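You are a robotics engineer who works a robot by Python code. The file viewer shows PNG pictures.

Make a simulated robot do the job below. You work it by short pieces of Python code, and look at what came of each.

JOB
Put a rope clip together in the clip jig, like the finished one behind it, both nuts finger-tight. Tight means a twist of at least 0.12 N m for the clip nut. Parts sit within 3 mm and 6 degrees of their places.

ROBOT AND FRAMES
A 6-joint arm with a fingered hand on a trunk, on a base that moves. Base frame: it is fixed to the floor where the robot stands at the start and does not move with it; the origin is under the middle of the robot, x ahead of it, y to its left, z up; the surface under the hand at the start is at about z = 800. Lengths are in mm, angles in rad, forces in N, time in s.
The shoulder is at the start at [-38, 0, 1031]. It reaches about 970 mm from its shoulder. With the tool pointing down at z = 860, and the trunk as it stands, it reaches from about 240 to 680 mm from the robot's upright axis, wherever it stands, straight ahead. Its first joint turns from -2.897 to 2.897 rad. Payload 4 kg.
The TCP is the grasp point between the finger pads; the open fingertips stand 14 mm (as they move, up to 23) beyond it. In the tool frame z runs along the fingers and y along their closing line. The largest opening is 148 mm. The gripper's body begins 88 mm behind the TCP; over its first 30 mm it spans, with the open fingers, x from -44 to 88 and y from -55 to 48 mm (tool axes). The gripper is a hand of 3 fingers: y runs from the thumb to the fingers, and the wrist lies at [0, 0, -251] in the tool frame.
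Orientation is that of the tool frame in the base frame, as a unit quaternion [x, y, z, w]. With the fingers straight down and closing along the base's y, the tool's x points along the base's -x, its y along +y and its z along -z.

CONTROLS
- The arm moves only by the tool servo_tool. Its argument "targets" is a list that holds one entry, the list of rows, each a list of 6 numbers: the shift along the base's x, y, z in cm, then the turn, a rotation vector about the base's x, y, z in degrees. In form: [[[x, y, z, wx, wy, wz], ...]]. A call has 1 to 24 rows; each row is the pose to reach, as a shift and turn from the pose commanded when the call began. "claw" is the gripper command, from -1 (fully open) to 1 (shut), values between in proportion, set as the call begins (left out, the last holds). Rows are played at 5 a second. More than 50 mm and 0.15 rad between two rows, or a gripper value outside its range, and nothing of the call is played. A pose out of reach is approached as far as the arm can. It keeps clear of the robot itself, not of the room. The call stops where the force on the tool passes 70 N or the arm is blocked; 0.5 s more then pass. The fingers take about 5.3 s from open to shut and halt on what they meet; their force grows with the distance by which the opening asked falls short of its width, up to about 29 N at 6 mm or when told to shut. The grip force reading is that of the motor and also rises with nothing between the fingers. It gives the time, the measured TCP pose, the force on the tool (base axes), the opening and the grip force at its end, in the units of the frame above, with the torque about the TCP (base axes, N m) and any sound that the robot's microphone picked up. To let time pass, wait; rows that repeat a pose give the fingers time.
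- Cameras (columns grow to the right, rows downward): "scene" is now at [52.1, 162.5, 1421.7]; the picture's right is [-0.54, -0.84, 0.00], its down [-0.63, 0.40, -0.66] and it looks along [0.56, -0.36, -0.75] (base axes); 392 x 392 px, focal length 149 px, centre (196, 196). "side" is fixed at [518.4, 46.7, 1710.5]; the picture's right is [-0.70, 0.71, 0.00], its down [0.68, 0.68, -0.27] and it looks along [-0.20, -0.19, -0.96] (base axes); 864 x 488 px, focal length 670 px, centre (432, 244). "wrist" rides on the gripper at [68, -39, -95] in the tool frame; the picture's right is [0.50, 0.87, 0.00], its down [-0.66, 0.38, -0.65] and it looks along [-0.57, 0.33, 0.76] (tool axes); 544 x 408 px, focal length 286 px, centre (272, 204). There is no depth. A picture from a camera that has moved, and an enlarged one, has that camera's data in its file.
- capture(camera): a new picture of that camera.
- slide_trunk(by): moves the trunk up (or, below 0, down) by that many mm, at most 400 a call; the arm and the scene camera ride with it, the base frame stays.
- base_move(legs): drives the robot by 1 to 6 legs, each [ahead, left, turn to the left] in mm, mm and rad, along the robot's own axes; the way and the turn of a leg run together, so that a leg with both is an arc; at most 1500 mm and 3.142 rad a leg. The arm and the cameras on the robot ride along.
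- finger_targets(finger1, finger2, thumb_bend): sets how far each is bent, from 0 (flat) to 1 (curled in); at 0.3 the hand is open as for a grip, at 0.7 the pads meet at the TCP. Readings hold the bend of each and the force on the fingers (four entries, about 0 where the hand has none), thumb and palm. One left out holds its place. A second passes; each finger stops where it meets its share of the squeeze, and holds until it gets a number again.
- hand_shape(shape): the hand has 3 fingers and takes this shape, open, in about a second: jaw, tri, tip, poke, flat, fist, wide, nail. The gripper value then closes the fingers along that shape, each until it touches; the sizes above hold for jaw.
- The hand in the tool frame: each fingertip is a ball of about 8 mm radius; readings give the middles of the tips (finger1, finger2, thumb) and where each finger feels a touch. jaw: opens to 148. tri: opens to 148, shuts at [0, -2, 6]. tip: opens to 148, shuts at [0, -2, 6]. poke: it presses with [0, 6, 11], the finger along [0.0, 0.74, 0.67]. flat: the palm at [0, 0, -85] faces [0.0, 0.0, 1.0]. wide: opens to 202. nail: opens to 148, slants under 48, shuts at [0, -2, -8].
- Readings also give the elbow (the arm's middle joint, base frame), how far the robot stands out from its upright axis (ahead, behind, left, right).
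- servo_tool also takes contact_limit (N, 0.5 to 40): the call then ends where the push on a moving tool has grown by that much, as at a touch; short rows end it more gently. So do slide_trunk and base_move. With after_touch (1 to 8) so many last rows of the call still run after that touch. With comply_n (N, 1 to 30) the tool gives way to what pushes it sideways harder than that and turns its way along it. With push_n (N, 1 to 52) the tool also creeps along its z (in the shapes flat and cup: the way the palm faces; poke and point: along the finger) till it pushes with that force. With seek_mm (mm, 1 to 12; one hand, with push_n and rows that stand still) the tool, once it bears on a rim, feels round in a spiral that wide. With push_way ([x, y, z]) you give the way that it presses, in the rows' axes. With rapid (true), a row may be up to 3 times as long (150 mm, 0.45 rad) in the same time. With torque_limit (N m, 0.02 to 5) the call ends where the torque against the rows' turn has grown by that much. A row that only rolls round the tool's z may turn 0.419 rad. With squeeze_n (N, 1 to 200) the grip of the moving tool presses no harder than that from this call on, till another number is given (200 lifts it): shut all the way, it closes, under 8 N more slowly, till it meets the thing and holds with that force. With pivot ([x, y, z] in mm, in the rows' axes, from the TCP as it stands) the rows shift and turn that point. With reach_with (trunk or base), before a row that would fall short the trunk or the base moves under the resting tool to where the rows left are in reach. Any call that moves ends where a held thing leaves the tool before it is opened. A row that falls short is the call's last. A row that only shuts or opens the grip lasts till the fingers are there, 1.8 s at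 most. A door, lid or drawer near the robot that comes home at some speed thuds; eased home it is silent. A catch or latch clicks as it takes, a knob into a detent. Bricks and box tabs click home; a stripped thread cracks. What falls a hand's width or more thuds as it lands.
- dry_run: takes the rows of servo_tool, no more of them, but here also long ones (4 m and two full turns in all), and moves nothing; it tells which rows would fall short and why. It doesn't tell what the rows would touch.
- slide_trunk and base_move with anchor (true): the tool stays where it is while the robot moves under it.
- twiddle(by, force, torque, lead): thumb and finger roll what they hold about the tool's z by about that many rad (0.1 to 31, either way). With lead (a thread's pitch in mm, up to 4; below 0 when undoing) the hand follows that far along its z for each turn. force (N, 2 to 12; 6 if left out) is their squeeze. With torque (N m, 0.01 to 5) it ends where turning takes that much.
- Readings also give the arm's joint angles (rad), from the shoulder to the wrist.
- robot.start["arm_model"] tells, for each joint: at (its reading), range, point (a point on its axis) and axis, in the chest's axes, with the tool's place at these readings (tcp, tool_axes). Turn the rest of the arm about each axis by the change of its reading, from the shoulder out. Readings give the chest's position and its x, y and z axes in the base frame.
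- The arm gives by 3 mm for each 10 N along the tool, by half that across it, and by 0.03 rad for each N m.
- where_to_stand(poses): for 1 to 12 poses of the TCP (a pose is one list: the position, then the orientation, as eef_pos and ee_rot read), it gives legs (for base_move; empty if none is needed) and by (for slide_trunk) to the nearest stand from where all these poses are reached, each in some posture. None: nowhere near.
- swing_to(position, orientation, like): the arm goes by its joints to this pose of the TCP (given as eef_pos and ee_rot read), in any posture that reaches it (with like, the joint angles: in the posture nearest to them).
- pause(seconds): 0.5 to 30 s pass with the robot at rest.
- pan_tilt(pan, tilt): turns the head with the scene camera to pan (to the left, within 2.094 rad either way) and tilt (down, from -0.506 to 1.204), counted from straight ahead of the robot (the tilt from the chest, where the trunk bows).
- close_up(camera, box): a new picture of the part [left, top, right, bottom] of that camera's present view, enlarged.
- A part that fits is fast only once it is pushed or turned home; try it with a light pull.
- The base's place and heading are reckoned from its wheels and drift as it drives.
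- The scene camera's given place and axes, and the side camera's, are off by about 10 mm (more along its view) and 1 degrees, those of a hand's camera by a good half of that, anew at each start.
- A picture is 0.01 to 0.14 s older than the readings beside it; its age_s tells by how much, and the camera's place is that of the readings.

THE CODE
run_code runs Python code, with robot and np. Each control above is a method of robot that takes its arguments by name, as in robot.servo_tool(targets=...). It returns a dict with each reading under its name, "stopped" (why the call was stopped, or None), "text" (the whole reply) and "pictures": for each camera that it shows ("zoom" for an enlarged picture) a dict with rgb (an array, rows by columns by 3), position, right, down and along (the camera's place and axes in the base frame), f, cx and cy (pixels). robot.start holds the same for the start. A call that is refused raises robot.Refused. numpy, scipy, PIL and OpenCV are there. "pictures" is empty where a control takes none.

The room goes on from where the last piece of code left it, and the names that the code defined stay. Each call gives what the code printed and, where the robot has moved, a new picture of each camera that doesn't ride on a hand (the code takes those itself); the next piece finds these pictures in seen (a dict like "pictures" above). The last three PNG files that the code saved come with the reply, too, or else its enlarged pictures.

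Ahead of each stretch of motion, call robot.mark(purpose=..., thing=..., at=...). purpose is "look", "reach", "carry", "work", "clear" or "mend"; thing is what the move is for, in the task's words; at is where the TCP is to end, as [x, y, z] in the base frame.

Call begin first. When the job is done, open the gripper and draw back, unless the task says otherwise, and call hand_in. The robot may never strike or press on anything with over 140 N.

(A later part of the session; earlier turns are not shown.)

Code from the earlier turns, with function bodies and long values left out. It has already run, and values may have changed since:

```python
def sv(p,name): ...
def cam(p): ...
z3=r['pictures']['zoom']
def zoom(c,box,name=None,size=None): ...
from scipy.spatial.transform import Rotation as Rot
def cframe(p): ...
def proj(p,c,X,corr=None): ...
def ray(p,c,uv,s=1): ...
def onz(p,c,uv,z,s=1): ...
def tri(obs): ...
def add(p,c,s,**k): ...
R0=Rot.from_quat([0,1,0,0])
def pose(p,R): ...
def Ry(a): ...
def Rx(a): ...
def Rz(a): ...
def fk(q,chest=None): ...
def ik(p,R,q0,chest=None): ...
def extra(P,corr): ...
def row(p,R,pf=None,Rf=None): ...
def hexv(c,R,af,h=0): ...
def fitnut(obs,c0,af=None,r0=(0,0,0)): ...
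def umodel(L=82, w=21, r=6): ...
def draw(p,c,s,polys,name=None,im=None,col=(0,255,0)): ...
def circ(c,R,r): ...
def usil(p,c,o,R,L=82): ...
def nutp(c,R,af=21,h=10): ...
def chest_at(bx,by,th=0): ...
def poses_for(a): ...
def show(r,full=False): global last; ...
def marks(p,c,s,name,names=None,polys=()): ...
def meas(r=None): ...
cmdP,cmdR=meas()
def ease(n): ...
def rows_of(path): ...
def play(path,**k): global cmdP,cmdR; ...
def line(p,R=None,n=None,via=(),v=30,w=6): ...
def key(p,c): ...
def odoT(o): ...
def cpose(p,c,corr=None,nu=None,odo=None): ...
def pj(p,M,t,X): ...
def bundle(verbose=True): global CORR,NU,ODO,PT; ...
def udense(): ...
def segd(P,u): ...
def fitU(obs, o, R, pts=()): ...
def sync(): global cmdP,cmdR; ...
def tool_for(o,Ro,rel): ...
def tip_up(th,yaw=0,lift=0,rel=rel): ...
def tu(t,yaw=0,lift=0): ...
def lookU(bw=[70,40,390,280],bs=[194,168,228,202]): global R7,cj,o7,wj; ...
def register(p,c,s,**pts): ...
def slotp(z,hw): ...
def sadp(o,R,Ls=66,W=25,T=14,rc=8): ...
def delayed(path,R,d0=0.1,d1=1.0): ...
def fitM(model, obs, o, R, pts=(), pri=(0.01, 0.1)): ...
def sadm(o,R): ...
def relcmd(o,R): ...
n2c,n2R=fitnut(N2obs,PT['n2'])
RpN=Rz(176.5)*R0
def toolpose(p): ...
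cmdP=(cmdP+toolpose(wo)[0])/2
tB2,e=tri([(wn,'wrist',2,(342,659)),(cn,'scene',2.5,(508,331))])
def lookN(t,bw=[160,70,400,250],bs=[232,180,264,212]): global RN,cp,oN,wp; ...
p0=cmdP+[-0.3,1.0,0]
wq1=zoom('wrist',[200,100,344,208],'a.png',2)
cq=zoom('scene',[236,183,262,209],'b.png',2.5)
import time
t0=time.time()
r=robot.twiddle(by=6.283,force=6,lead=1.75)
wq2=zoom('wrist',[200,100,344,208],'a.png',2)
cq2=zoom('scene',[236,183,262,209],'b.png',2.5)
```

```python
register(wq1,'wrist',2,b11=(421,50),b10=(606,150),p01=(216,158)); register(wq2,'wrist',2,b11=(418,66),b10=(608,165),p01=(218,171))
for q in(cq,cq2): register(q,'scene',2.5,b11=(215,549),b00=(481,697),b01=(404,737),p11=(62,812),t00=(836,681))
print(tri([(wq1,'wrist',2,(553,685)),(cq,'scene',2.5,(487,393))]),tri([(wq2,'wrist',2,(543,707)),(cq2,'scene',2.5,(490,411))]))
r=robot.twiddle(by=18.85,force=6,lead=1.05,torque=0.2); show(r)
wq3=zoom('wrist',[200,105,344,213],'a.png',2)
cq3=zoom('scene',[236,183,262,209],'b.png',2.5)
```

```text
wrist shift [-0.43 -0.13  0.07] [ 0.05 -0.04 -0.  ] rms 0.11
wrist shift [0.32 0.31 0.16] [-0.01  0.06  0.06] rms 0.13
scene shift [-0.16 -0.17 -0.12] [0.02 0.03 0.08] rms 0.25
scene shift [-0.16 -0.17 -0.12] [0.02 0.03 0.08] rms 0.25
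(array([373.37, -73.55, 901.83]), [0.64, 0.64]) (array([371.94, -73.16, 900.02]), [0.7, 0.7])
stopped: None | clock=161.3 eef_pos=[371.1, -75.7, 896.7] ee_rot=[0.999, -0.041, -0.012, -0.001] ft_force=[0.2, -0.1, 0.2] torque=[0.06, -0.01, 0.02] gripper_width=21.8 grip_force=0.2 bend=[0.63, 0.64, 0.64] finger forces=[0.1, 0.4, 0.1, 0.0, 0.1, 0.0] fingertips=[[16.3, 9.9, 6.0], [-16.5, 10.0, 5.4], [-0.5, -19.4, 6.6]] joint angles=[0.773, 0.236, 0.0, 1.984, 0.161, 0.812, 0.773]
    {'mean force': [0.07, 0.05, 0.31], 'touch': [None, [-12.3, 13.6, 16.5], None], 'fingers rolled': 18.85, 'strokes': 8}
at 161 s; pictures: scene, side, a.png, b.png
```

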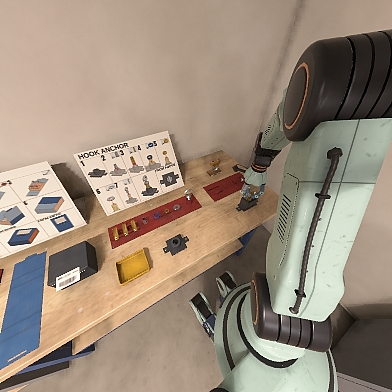

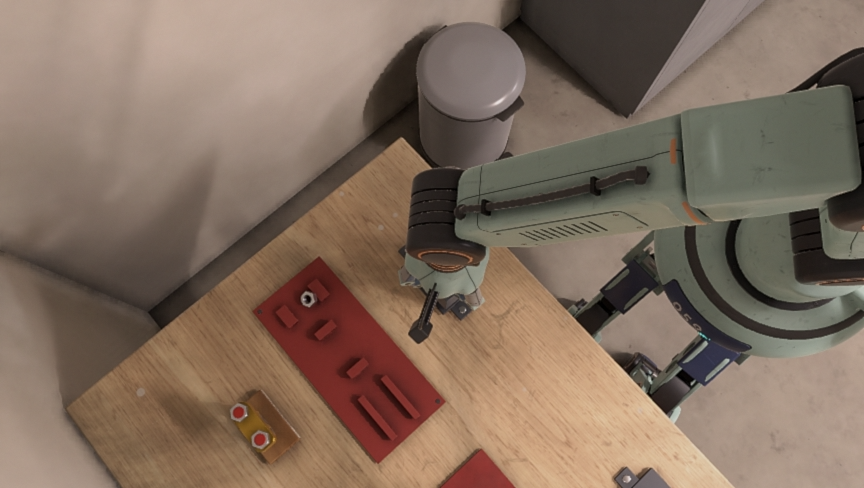

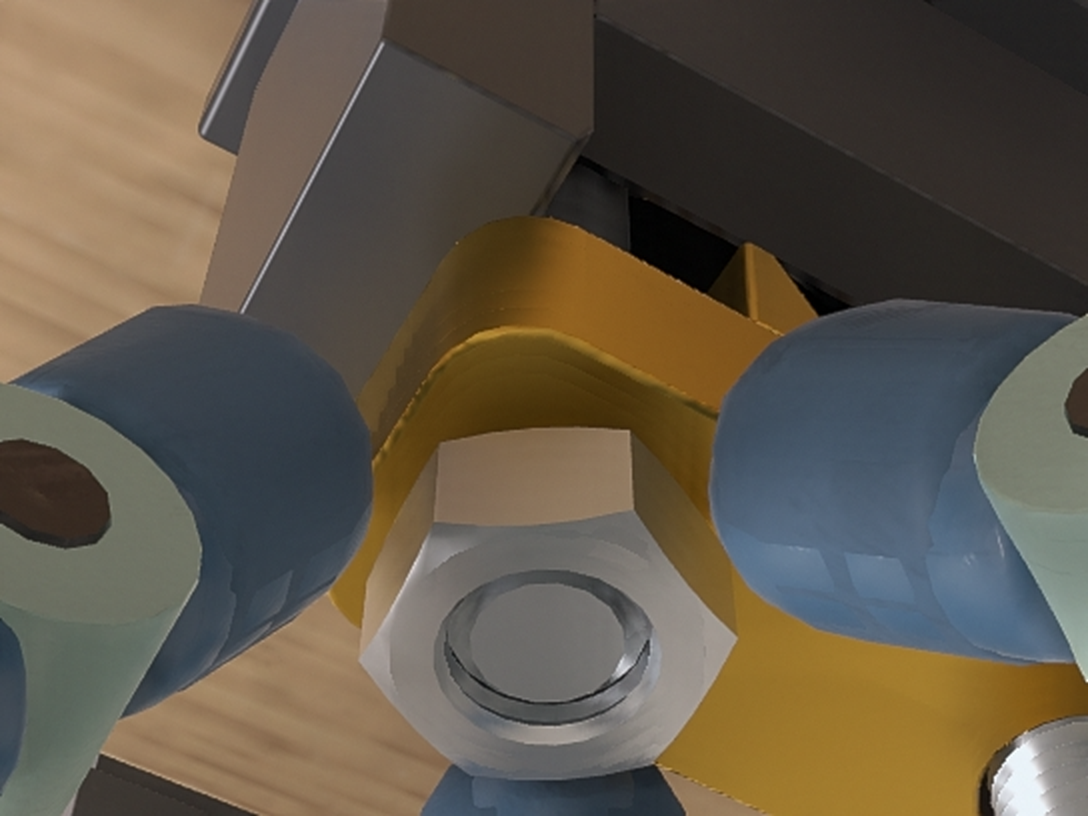

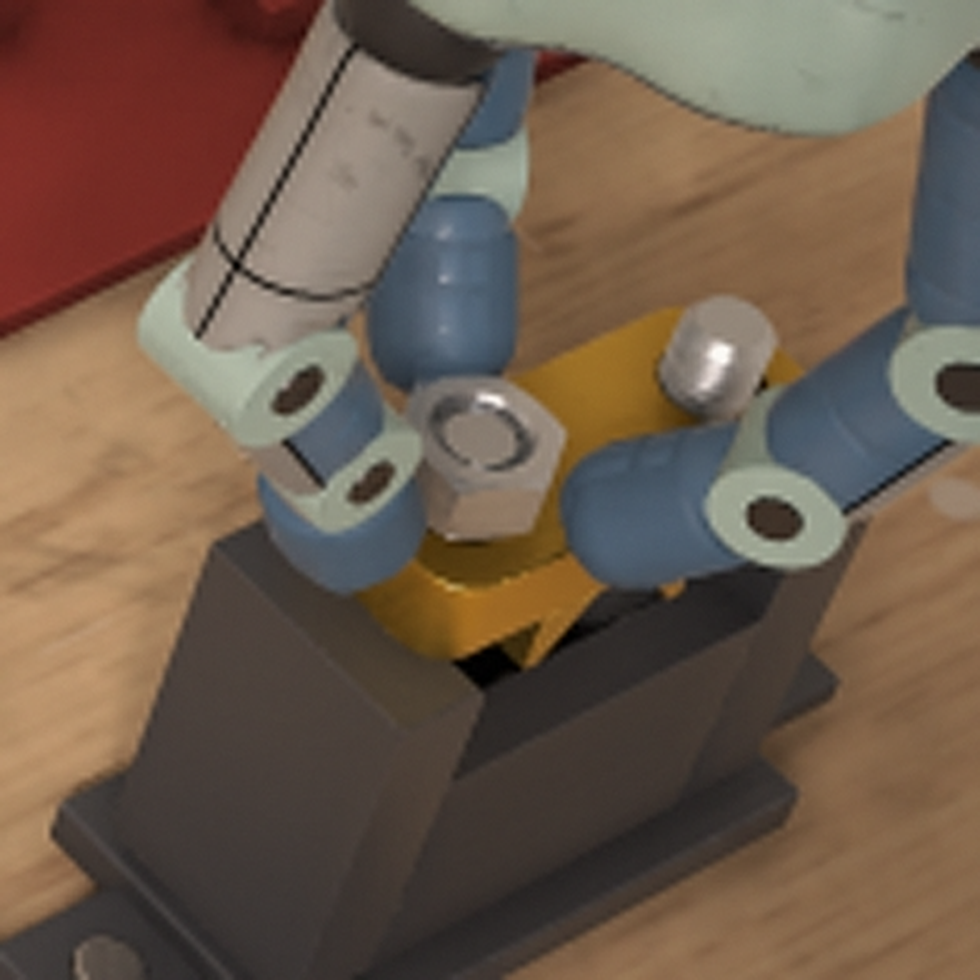

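```python
register(wq3,'wrist',2,b11=(383,39),b10=(585,137),p01=(200,131))
register(cq3,'scene',2.5,b11=(215,549),b00=(481,697),b01=(404,737),p11=(62,812),t00=(836,681))
print('nut',tri([(wq3,'wrist',2,(548,653)),(cq3,'scene',2.5,(482,428))]),'tipB',tri([(wq3,'wrist',2,(548,645)),(cq3,'scene',2.5,(478,438))]))
M,t=cpose(wq3,'wrist'); M0,t0_=cpose(wq3,'wrist',nu={}); Pt,Rt=toolpose(wq3); print('tool',Pt,t+M@M0.T@(Pt-t0_),meas()[0],np.degrees((Rt*RpN.inv()).as_rotvec()),np.degrees((meas()[1]*RpN.inv()).as_rotvec()))
fitnut([(wq3,'wrist',2,[(434,520),(634,510),(737,638),(659,764),(360,657)]),(cq3,'scene',2.5,[(513,379),(567,433),(540,484),(456,483)])],[371.5,-74,894.2])
sq=zoom('side',[390,235,480,325],'a.png',1.5)
```

```text
wrist shift [0.99 0.12 0.19] [-0.02  0.26  0.09] rms 0.17
scene shift [-0.16 -0.17 -0.12] [0.02 0.03 0.08] rms 0.25
nut (array([372.64, -74.49, 895.5 ]), [0.5, 0.5]) tipB (array([372.37, -74.42, 894.13]), [0.2, 0.2])
tool [370.77 -72.92 897.7 ] [371.2  -74.43 897.64] [371.1 -75.7 896.7] [ 0.21  1.07 -1.33] [ 0.16  1.37 -1.2 ]
top [372.5  -74.5  894.92] axis [0.071, -0.042, 0.997] vertex dir -2.7600477972785833 af 18.776508264763876 rms 0.5428266291645848
at 161 s; pictures: a.png
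```

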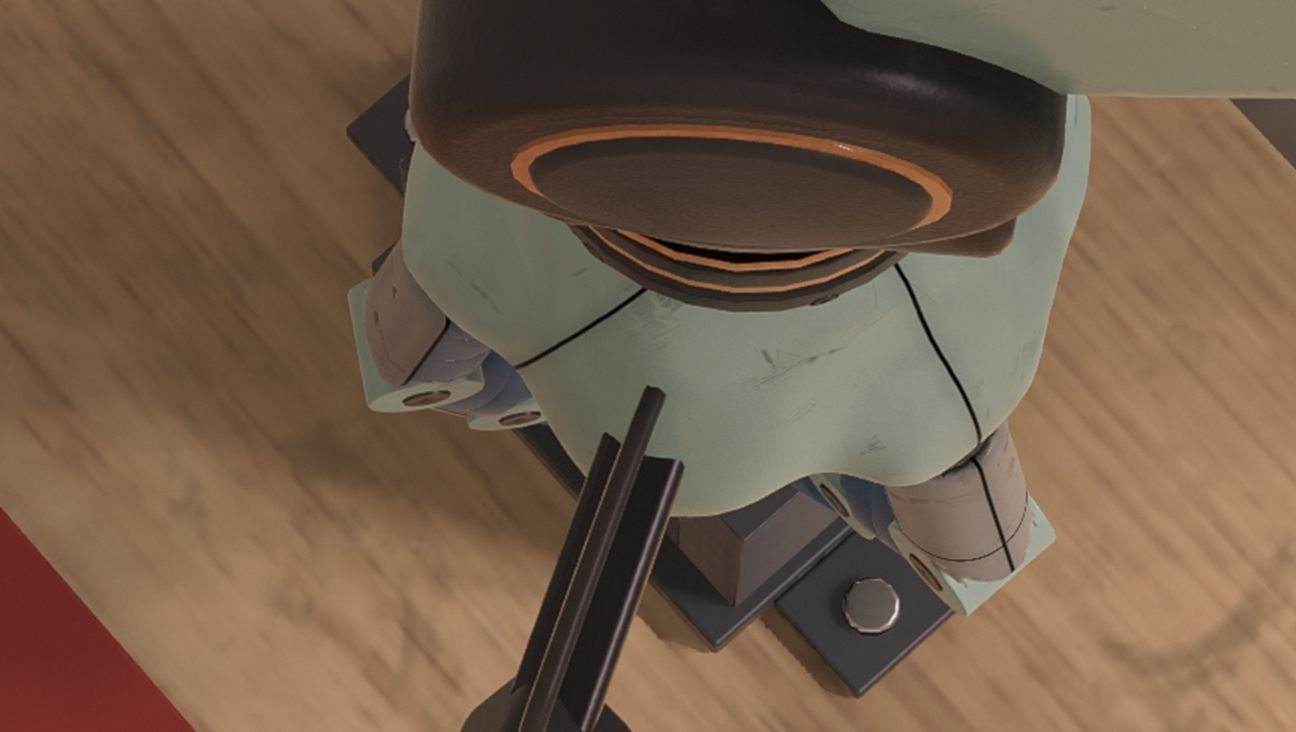

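```python
cmdP=np.array([371.2,-74.4,897.3]); cmdR=Rot.from_rotvec(np.radians([0.2,1.2,-1.25]))*RpN
ax=np.array([371.9,-74.4,898.4])
def roll(deg,dz=0,step=21,start=None,**k):
    # turn about the tool's own z; positive = clockwise from above
    global cmdP,cmdR
    n=int(np.ceil(abs(deg)/step))+1; w=np.r_[0.5,np.ones(n-2),0.5]; e=np.cumsum(w)/w.sum()
    z=cmdR.apply([0,0,1])
    rows=[list(map(float,np.r_[0,0,dz*t/10,z*deg*t])) for t in e]
    r=robot.servo_tool(targets=[rows],**k); show(r)
    if r['stopped']: sync()
    else: cmdP=cmdP+[0,0,dz]; cmdR=Rot.from_rotvec(z*np.radians(deg))*cmdR
    return r
r=play([(ax,Rz(0.7)*RpN)],claw=0.62)
r=roll(-180)
r=play([(cmdP,cmdR)],claw=1,squeeze_n=8)
r=roll(300,dz=-0.4,step=18,torque_limit=0.15)
wq4=zoom('wrist',[200,105,344,213],'a.png',2)
cq4=zoom('scene',[236,183,262,209],'b.png',2.5)
```

```text
stopped: None | clock=162.0 eef_pos=[371.1, -75.6, 896.5] ee_rot=[1.0, -0.024, -0.002, -0.001] ft_force=[-0.3, 0.6, 0.5] torque=[0.05, -0.01, 0.01] gripper_width=26.9 grip_force=0.0 bend=[0.62, 0.62, 0.63] finger forces=[0.0, 0.0, 0.0, 0.1, 0.0, 0.1] fingertips=[[18.3, 10.8, 7.0], [-20.3, 10.8, 6.4], [0.0, -21.6, 6.0]] joint angles=[0.78, 0.229, 0.0, 1.998, 0.182, 0.792, 0.716]
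    {"joints allow a turn about the tool's z of": [2.269, -3.665]}
stopped: None | clock=164.4 eef_pos=[371.1, -74.4, 898.7] ee_rot=[0.022, 1.0, 0.001, -0.003] ft_force=[-0.4, 0.2, 0.6] torque=[-0.02, -0.01, -0.03] gripper_width=27.0 grip_force=0.0 bend=[0.62, 0.62, 0.63] finger forces=[0.1, 0.1, 0.0, 0.0, 0.1, 0.1] fingertips=[[18.3, 10.8, 7.0], [-18.7, 10.7, 6.1], [0.0, -21.6, 6.0]] joint angles=[0.78, 0.227, 0.0, 1.995, 0.18, 0.798, -2.428]
    {"joints allow a turn about the tool's z of": [5.411, -0.524]}
stopped: None | clock=165.7 eef_pos=[371.0, -74.5, 898.2] ee_rot=[0.024, 1.0, 0.0, -0.002] ft_force=[0.1, -0.7, -0.7] torque=[0.05, 0.0, 0.04] gripper_width=13.2 grip_force=8.6 bend=[0.66, 0.66, 0.67] finger forces=[7.5, 7.6, 0.0, 0.0, 7.8, 0.0] fingertips=[[12.9, 6.8, 6.1], [-13.7, 7.7, 5.9], [0.0, -13.8, 6.0]] joint angles=[0.78, 0.229, 0.0, 1.997, 0.18, 0.796, -2.424]
    {'mean force': [0.0, -0.29, 0.3], 'touch': [[8.7, 5.4, 6.3], [-9.3, 5.5, 6.7], [0.2, -9.2, 5.3]], "joints allow a turn about the tool's z of": [5.411, -0.524]}
stopped: None | clock=169.8 eef_pos=[370.7, -75.3, 898.4] ee_rot=[-0.481, 0.877, 0.0, 0.0] ft_force=[0.2, 0.0, -0.7] torque=[-0.03, -0.01, 0.0] gripper_width=13.2 grip_force=8.3 bend=[0.66, 0.66, 0.67] finger forces=[7.1, 7.8, 0.1, 0.1, 9.2, 0.0] fingertips=[[12.9, 7.4, 6.0], [-14.1, 7.1, 5.8], [0.0, -13.8, 6.0]] joint angles=[0.78, 0.227, 0.0, 2.0, 0.185, 0.787, 2.805]
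    {'touch': [[8.6, 5.0, 6.2], [-8.8, 5.5, 6.0], [1.9, -10.6, 6.7]], "joints allow a turn about the tool's z of": [0.175, -5.76]}
at 170 s; pictures: scene, side, a.png, b.png
```

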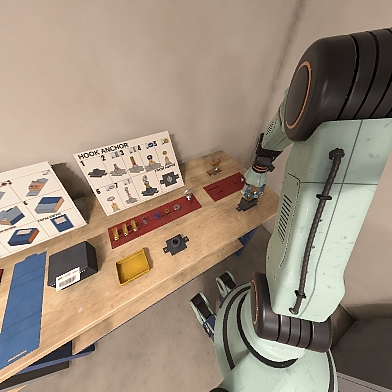

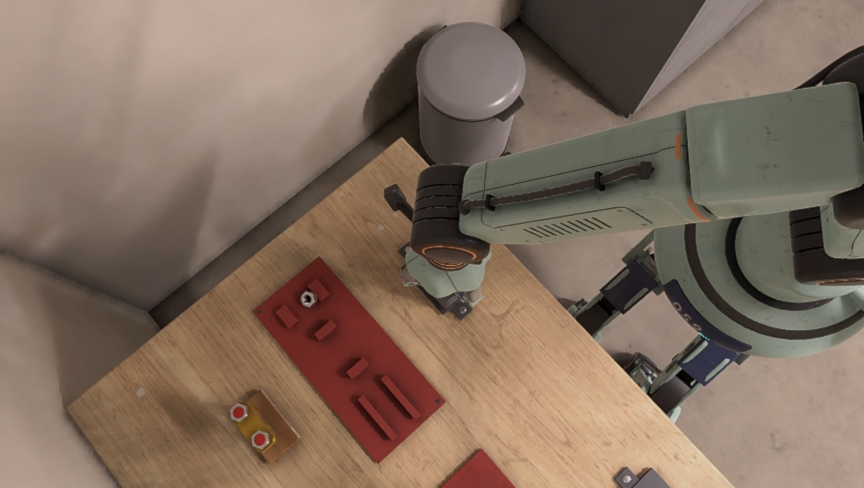

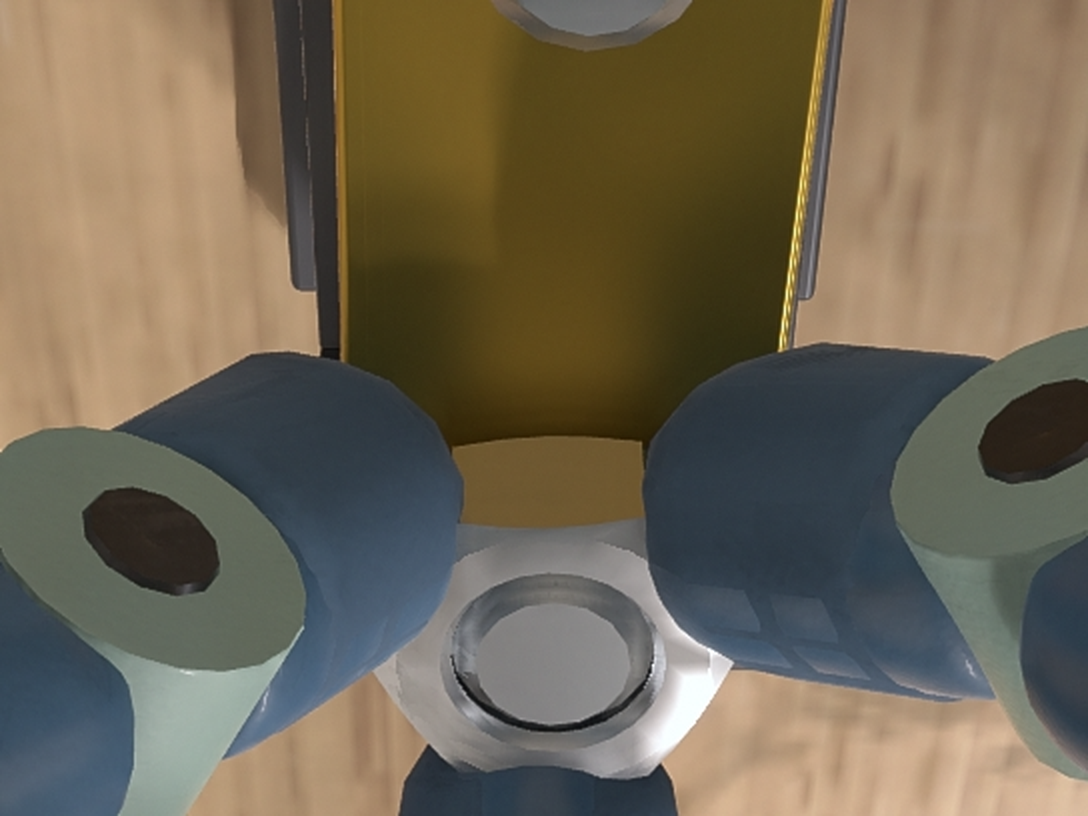

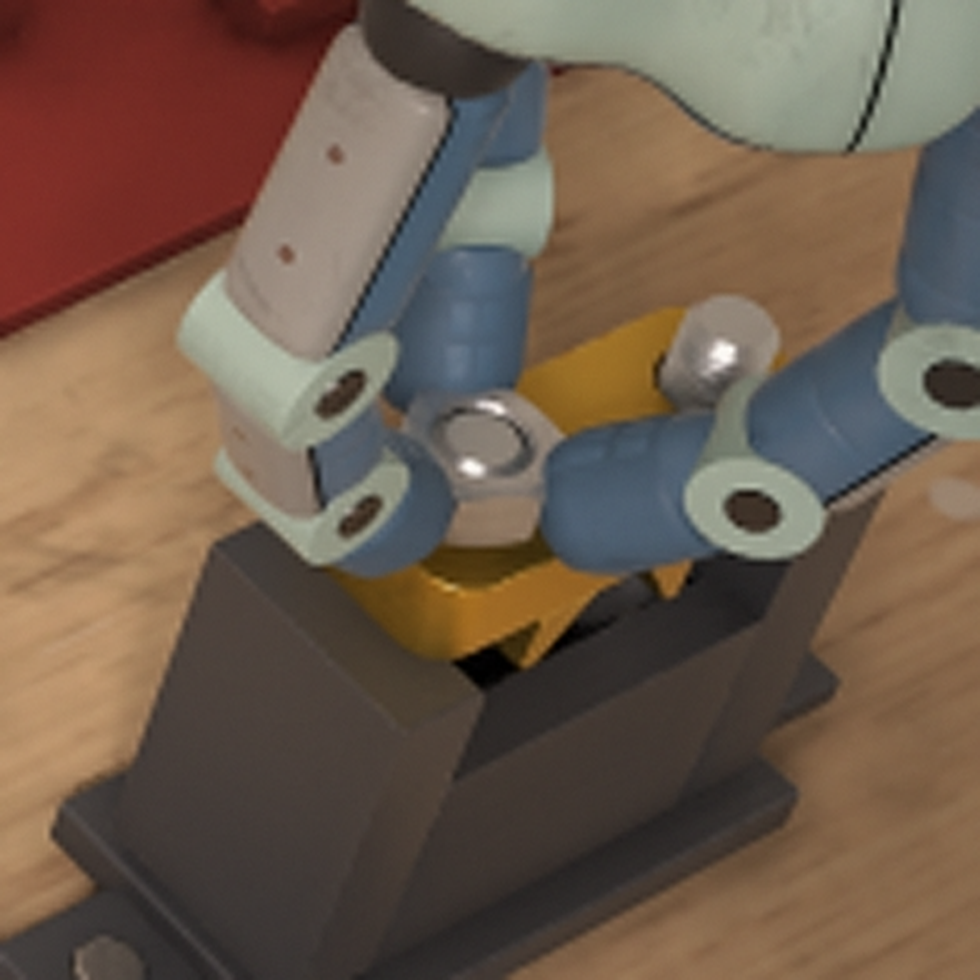

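```python
r=play([(cmdP,cmdR)],claw=0.62)
r=roll(-300)
r=play([(cmdP,cmdR)],claw=1,squeeze_n=11)
r=roll(300,dz=-0.3,step=13.1,torque_limit=0.15); print(r['text'][-400:])
wq4=zoom('wrist',[200,105,344,213],'a.png',2)
cq4=zoom('scene',[236,183,262,209],'b.png',2.5)
```

```text
stopped: None | clock=171.1 eef_pos=[370.7, -75.3, 898.4] ee_rot=[-0.481, 0.877, 0.0, 0.0] ft_force=[0.5, -0.5, 0.3] torque=[0.01, 0.0, -0.01] gripper_width=26.9 grip_force=0.2 bend=[0.62, 0.62, 0.63] finger forces=[0.1, 0.0, 0.0, 0.1, 0.1, 0.0] fingertips=[[18.7, 10.4, 5.8], [-20.9, 11.4, 5.9], [0.3, -21.6, 6.2]] joint angles=[0.78, 0.227, 0.0, 2.0, 0.185, 0.787, 2.806]
    {'mean force': [0.05, -0.05, 0.39], "joints allow a turn about the tool's z of": [0.175, -5.76]}
stopped: None | clock=174.7 eef_pos=[371.7, -74.1, 898.7] ee_rot=[0.021, 1.0, 0.001, -0.001] ft_force=[-0.9, -0.4, 0.3] torque=[0.03, 0.03, 0.01] gripper_width=26.6 grip_force=0.1 bend=[0.62, 0.62, 0.63] finger forces=[0.0, 0.1, 0.0, 0.0, 0.0, 0.0] fingertips=[[18.7, 10.4, 5.8], [-19.4, 10.4, 5.9], [0.3, -21.6, 6.2]] joint angles=[0.78, 0.227, 0.0, 1.998, 0.185, 0.794, -2.433]
    {"joints allow a turn about the tool's z of": [5.411, -0.524]}
stopped: None | clock=176.0 eef_pos=[371.8, -74.4, 898.4] ee_rot=[0.024, 1.0, 0.001, 0.0] ft_force=[0.5, -0.5, 0.0] torque=[-0.03, 0.0, 0.0] gripper_width=12.6 grip_force=7.8 bend=[0.67, 0.65, 0.67] finger forces=[6.6, 8.1, 0.0, 0.1, 8.7, 0.0] fingertips=[[12.5, 7.3, 6.1], [-12.4, 9.0, 6.3], [-0.3, -15.0, 5.3]] joint angles=[0.78, 0.227, 0.0, 1.998, 0.185, 0.792, -2.428]
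    {'mean force': [0.09, -0.43, 0.16], 'touch': [[7.5, 5.3, 5.9], [-9.6, 6.0, 6.7], [-0.7, -8.5, 6.3]], "joints allow a turn about the tool's z of": [5.411, -0.524]}
stopped: stopped in row 22: the torque grew by the amount asked; the commanded pose is now the measured one | clock=180.8 eef_pos=[371.9, -74.3, 898.2] ee_rot=[0.756, -0.655, 0.002, -0.003] ft_force=[0.1, -1.6, -0.9] torque=[-0.04, 0.0, 0.19] gripper_width=11.3 grip_force=11.0 bend=[0.66, 0.66, 0.67] finger forces=[13.2, 12.6, 0.0, 0.1, 13.1, 0.0] fingertips=[[14.1, 4.5, 5.9], [-10.3, 8.8, 5.8], [-0.2, -14.5, 7.1]] joint angles=[0.782, 0.225, 0.0, 2.004, 0.194, 0.785, 2.084]
    {'touch': [[8.9, 5.2, 6.7], [-8.1, 5.8, 5.7], [2.9, -10.2, 6.5]], "joints allow a turn about the tool's z of": [0.873, -5.061], 'stopped in row 22': 'the torque grew by the amount asked; the commanded pose is now the measured one'}
3, -5.061]
trunk travel left (down, up): [-181.0, 136.0]
robot x, y, heading: [84.5, 220.0, -0.005]
stands out: [357.0, 312.0, 359.0, 382.0]
chest position: [17.3, 220.7, 1036.5]
chest axes: [[0.9827, -0.0026, -0.1854], [0.0027, 1.0, 0.0001], [0.1854, -0.0006, 0.9827]]
head pan, tilt: [-0.569, 0.846]
stopped in row 22: the torque grew by the amount asked; the commanded pose is now the measured one
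at 181 s; pictures: scene, side, a.png, b.png
```

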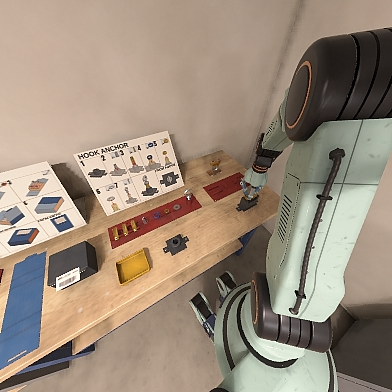

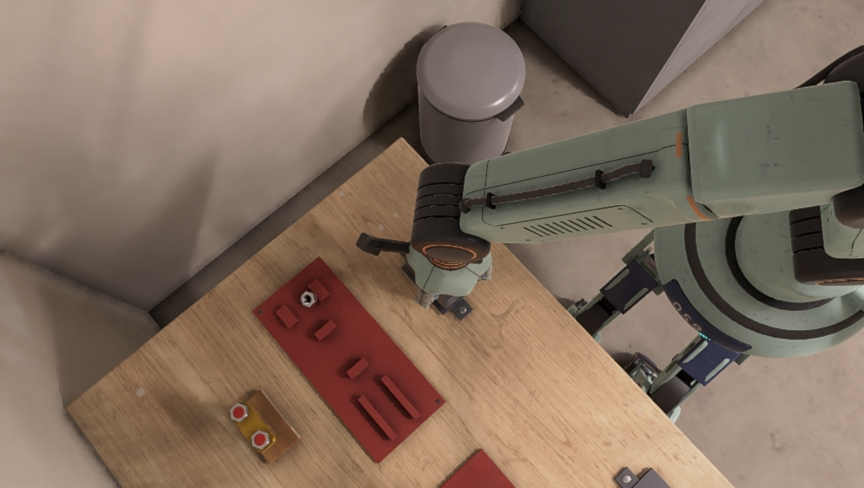

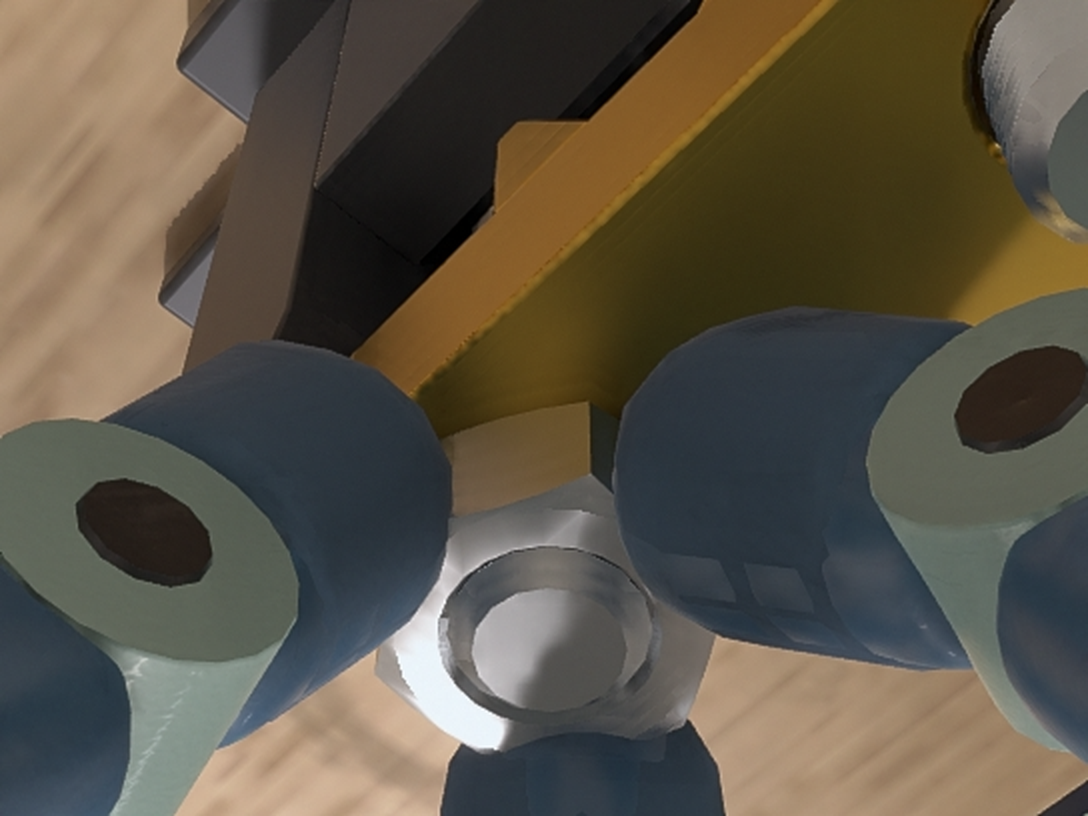

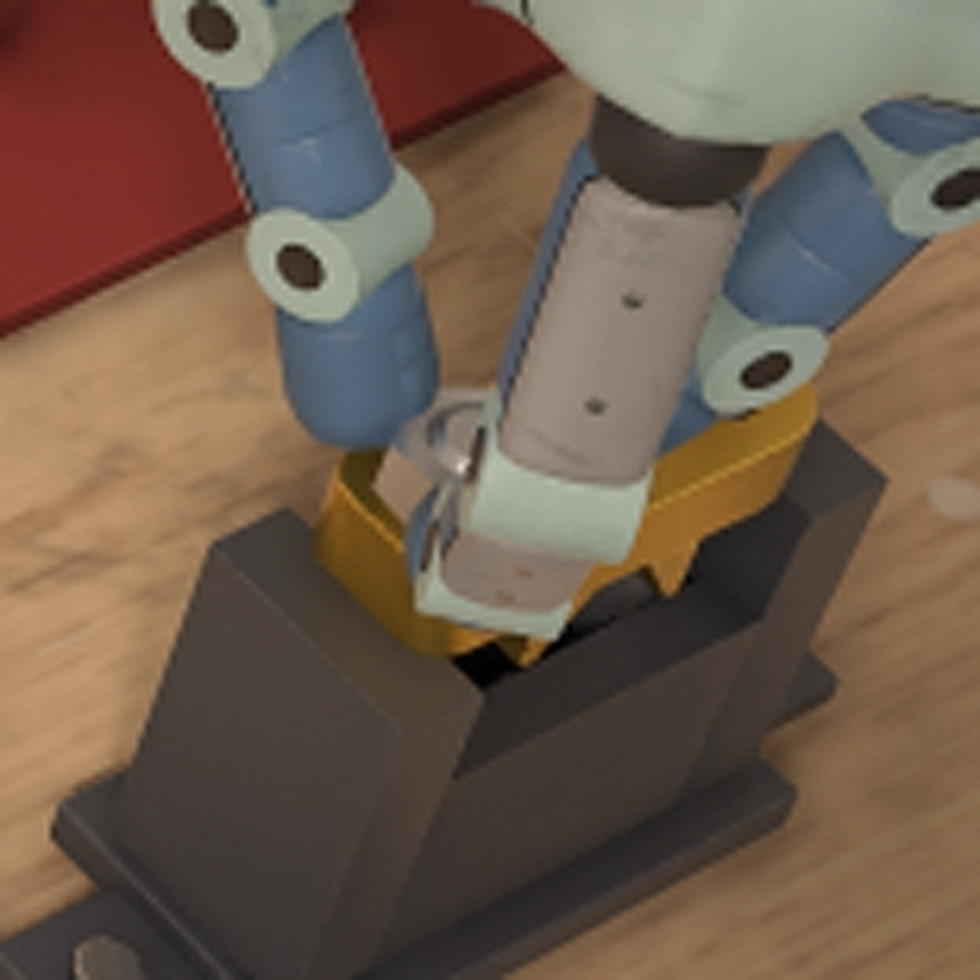

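```python
z=cmdR.apply([0,0,1])
r=robot.servo_tool(targets=[[list(map(float,np.r_[0,0,0,z*a])) for a in (1.5,3,4.5,6)]],squeeze_n=14,torque_limit=0.12); show(r); print(r['text'][-150:])
sync()
wq5=zoom('wrist',[200,105,344,213],'a.png',2)
robot.mark(purpose='clear',thing='first clip nut',at=(cmdP+[0,0,30]).round(1).tolist())
r=play([(cmdP,cmdR)],claw=0.62)
wq6=zoom('wrist',[170,60,410,240],'b.png',2)
s2n=zoom('side',[280,270,340,325]); _=draw(s2n,'side',1.5,nutp(n2c,n2R,19)[:1],'c.png')
```

```text
stopped: stopped in row 4: the torque grew by the amount asked; the commanded pose is now the measured one | clock=182.0 eef_pos=[371.7, -74.8, 896.7] ee_rot=[0.74, -0.673, 0.0, -0.002] ft_force=[-1.1, 0.0, -0.2] torque=[0.03, 0.01, 0.29] gripper_width=11.9 grip_force=14.1 bend=[0.66, 0.66, 0.67] finger forces=[17.7, 16.4, 0.1, 0.0, 18.0, 0.1] fingertips=[[14.1, 4.5, 5.9], [-11.2, 10.1, 5.7], [-0.1, -14.4, 6.8]] joint angles=[0.782, 0.227, 0.0, 2.002, 0.194, 0.787, 2.133]
    {'touch': [[8.9, 5.0, 6.9], [-8.0, 6.6, 5.7], [1.8, -10.3, 6.1]], "joints allow a turn about the tool's z of": [0.873, -5.061], 'stopped in row 4': 'the torque grew by the amount asked; the commanded pose is now the measured one'}
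4, -0.0005, 0.9827]]
head pan, tilt: [-0.569, 0.846]
stopped in row 4: the torque grew by the amount asked; the commanded pose is now the measured one
stopped: None | clock=183.3 eef_pos=[371.6, -74.9, 897.0] ee_rot=[0.737, -0.676, 0.001, -0.001] ft_force=[-0.4, -0.3, 0.3] torque=[-0.02, -0.01, -0.02] gripper_width=28.2 grip_force=0.1 bend=[0.62, 0.62, 0.62] finger forces=[0.4, 0.1, 0.0, 0.0, 0.0, 0.1] fingertips=[[20.0, 12.2, 4.6], [-21.0, 11.2, 5.9], [0.4, -22.4, 6.7]] joint angles=[0.782, 0.227, 0.0, 2.002, 0.192, 0.787, 2.143]
    {'mean force': [0.04, -0.07, 0.69], 'touch': [[15.7, 13.9, 14.8], None, None], "joints allow a turn about the tool's z of": [0.873, -5.061]}
at 183 s; pictures: scene, side, a.png, b.png, c.png
```

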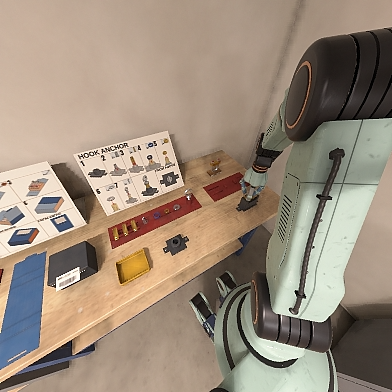

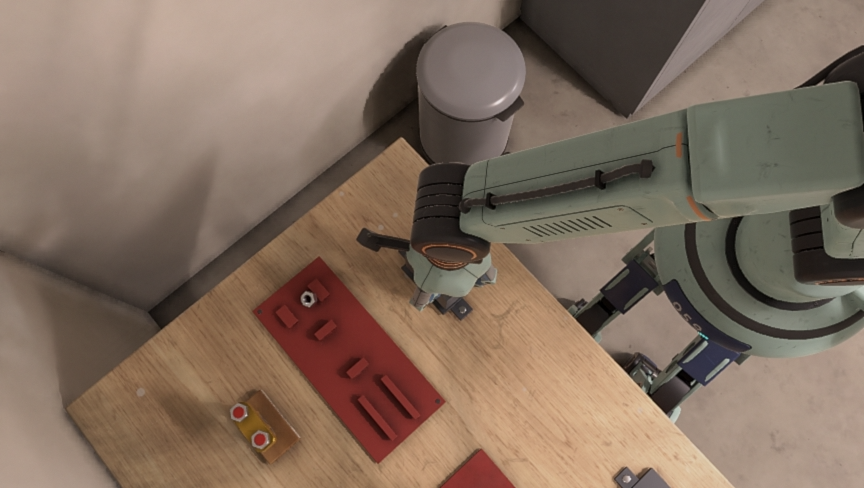

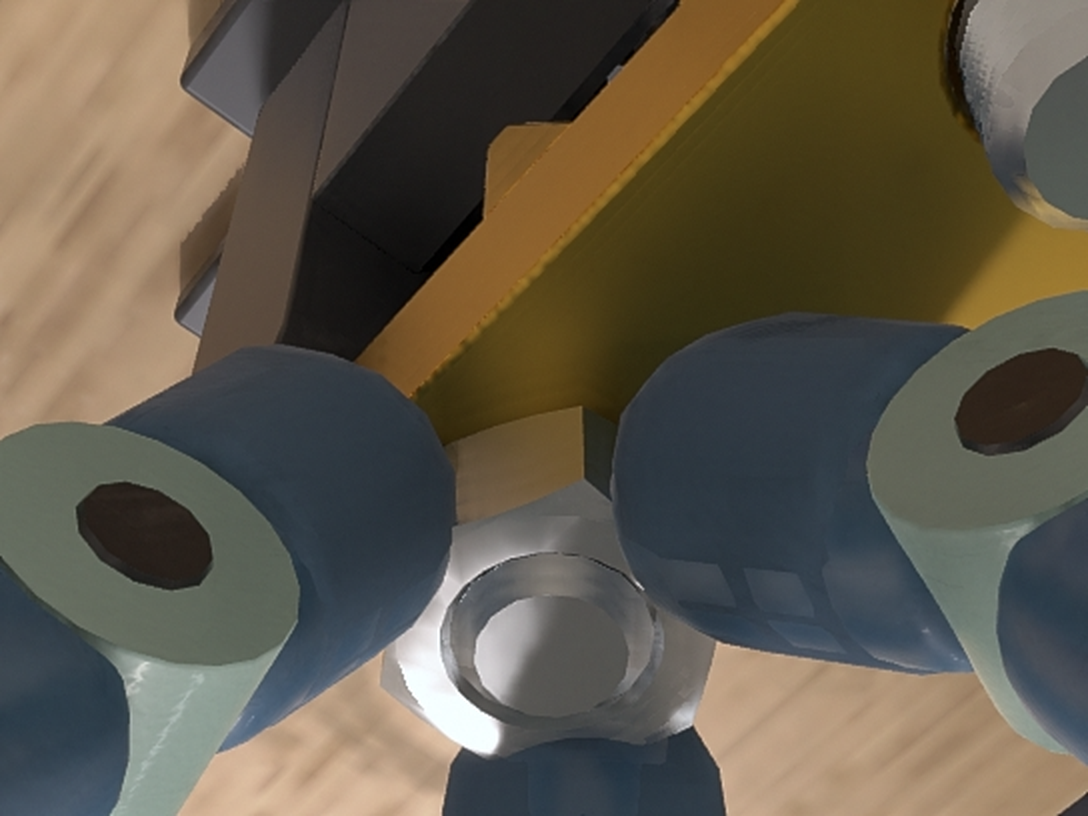

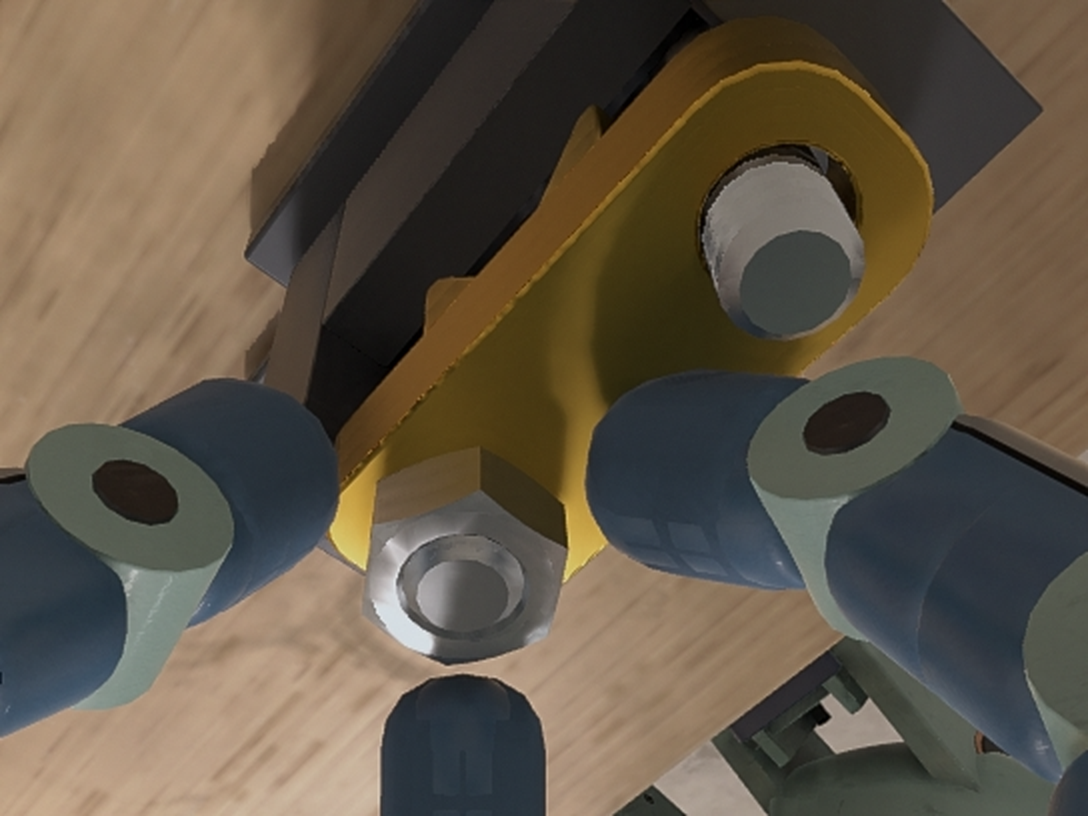

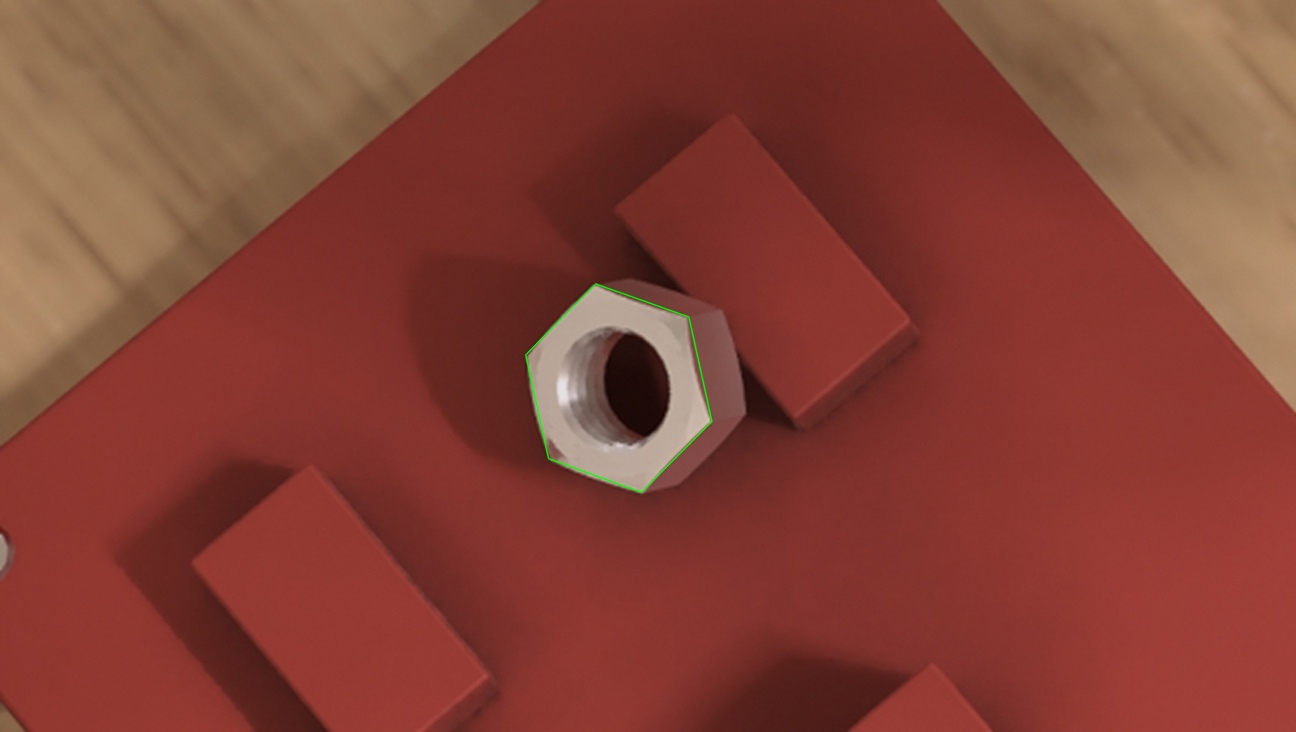

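```python
print('sample',onz(z3,'side',(302,183),895),onz(z3,'side',(406,315),895))
n2ax=n2R.apply([0,0,1])
n2F=n2R*Rz(-60); print(n2F.apply([1,0,0]),n2F.apply([0,1,0]))
RpM=n2F*Rz(240)*R0; print('thumb dir',RpM.apply([0,-1,0]))
ppM=n2c+n2ax*7.0; hov=ppM+n2ax*22
sync(); cmdP=(cmdP+toolpose(wq6)[0])/2
path=delayed(line(hov,RpM,n=24,via=[cmdP+[0,0,75],hov+[0,5,85]]),RpM,0.05,1.0)
print(max((b[1]*a[1].inv()).magnitude() for a,b in zip(path,path[1:])),[p.round().tolist() for p,_ in path[:8]])
rr=rows_of(path); d=robot.dry_run(targets=[rr[1::2]+rows_of([(ppM,RpM)])])['text']; print(d)
```

```text
sample [ 666.87 -135.26  895.  ] [669.54 -93.68 895.  ]
[ 0.92 -0.07 -0.39] [ 0.07  1.   -0.03]
thumb dir [-0.76  0.56  0.33]
0.14339746653754165 [[372.0, -75.0, 902.0], [373.0, -76.0, 908.0], [376.0, -78.0, 915.0], [380.0, -81.0, 922.0], [387.0, -86.0, 928.0], [395.0, -92.0, 933.0], [404.0, -100.0, 935.0], [414.0, -107.0, 936.0]]
every row is in reach
fingertips at the last pose, as now bent (base frame): [[533.0, -188.0, 812.0], [512.0, -221.0, 820.0], [498.0, -186.0, 827.0]]
at 183 s; pictures: scene, side
```

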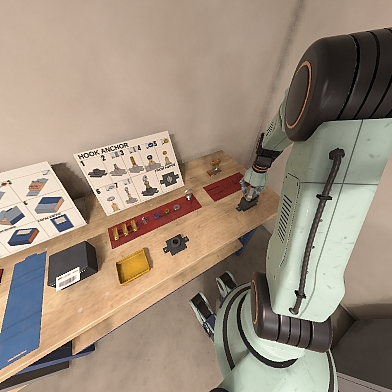

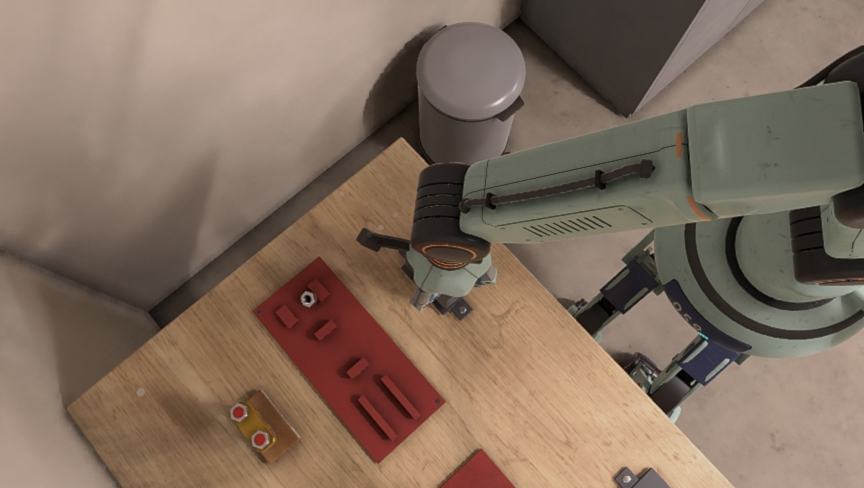

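```python
RpM=n2F*Rz(252)*R0
path=line(hov,RpM,n=24,via=[cmdP+[0,0,75],hov+[0,5,85]])
rv=(RpM*cmdR.inv()).as_rotvec(); w=np.r_[0,0.3,0.7,np.ones(19),0.7,0.3]; e=np.cumsum(w)/w.sum()
path=[(p,Rot.from_rotvec(rv*k)*cmdR) for (p,_),k in zip(path,e)]
print(np.degrees(rv),max((b[1]*a[1].inv()).magnitude() for a,b in zip(path,path[1:])))
robot.mark(purpose='reach',thing='second clip nut',at=ppM.round(1).tolist())
r=play(path,claw=0.67,squeeze_n=5)
wo=zoom('wrist',[160,60,400,240]); marks(wo,'wrist',2,'a.png',polys=nutp(n2c,n2R,19)[:1])
co=zoom('scene',[226,164,254,192]); _=draw(co,'scene',2.5,nutp(n2c,n2R,19)[:1],'b.png')
print(cmdP,toolpose(wo)[0],np.degrees((toolpose(wo)[1]*RpM.inv()).as_rotvec()))
```

```text
[ 30.67   7.23 150.08] 0.1274498860386935
stopped: None | clock=188.4 eef_pos=[525.0, -198.6, 845.2] ee_rot=[0.814, 0.544, -0.168, -0.114] ft_force=[0.3, 0.2, 0.0] torque=[0.0, 0.03, 0.01] gripper_width=25.8 grip_force=0.0 bend=[0.64, 0.64, 0.63] finger forces=[0.1, 0.0, 0.0, 0.0, 0.0, 0.1] fingertips=[[16.4, 9.3, 5.1], [-17.0, 10.3, 4.5], [-0.5, -20.2, 5.5]] joint angles=[0.641, 1.107, 0.0, 0.525, -0.133, 1.689, -0.253]
    {"joints allow a turn about the tool's z of": [3.142, -2.618]}
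r00 (297, 472); r01 (321, 254); r11 (443, 304); r10 (405, 522); n1 (796, 633); n2 (498, 466); 
[ 525.98 -198.27  845.84] [ 526.29 -198.05  843.74] [-0.01  0.12 -0.28]
at 188 s; pictures: scene, side, a.png, b.png
```

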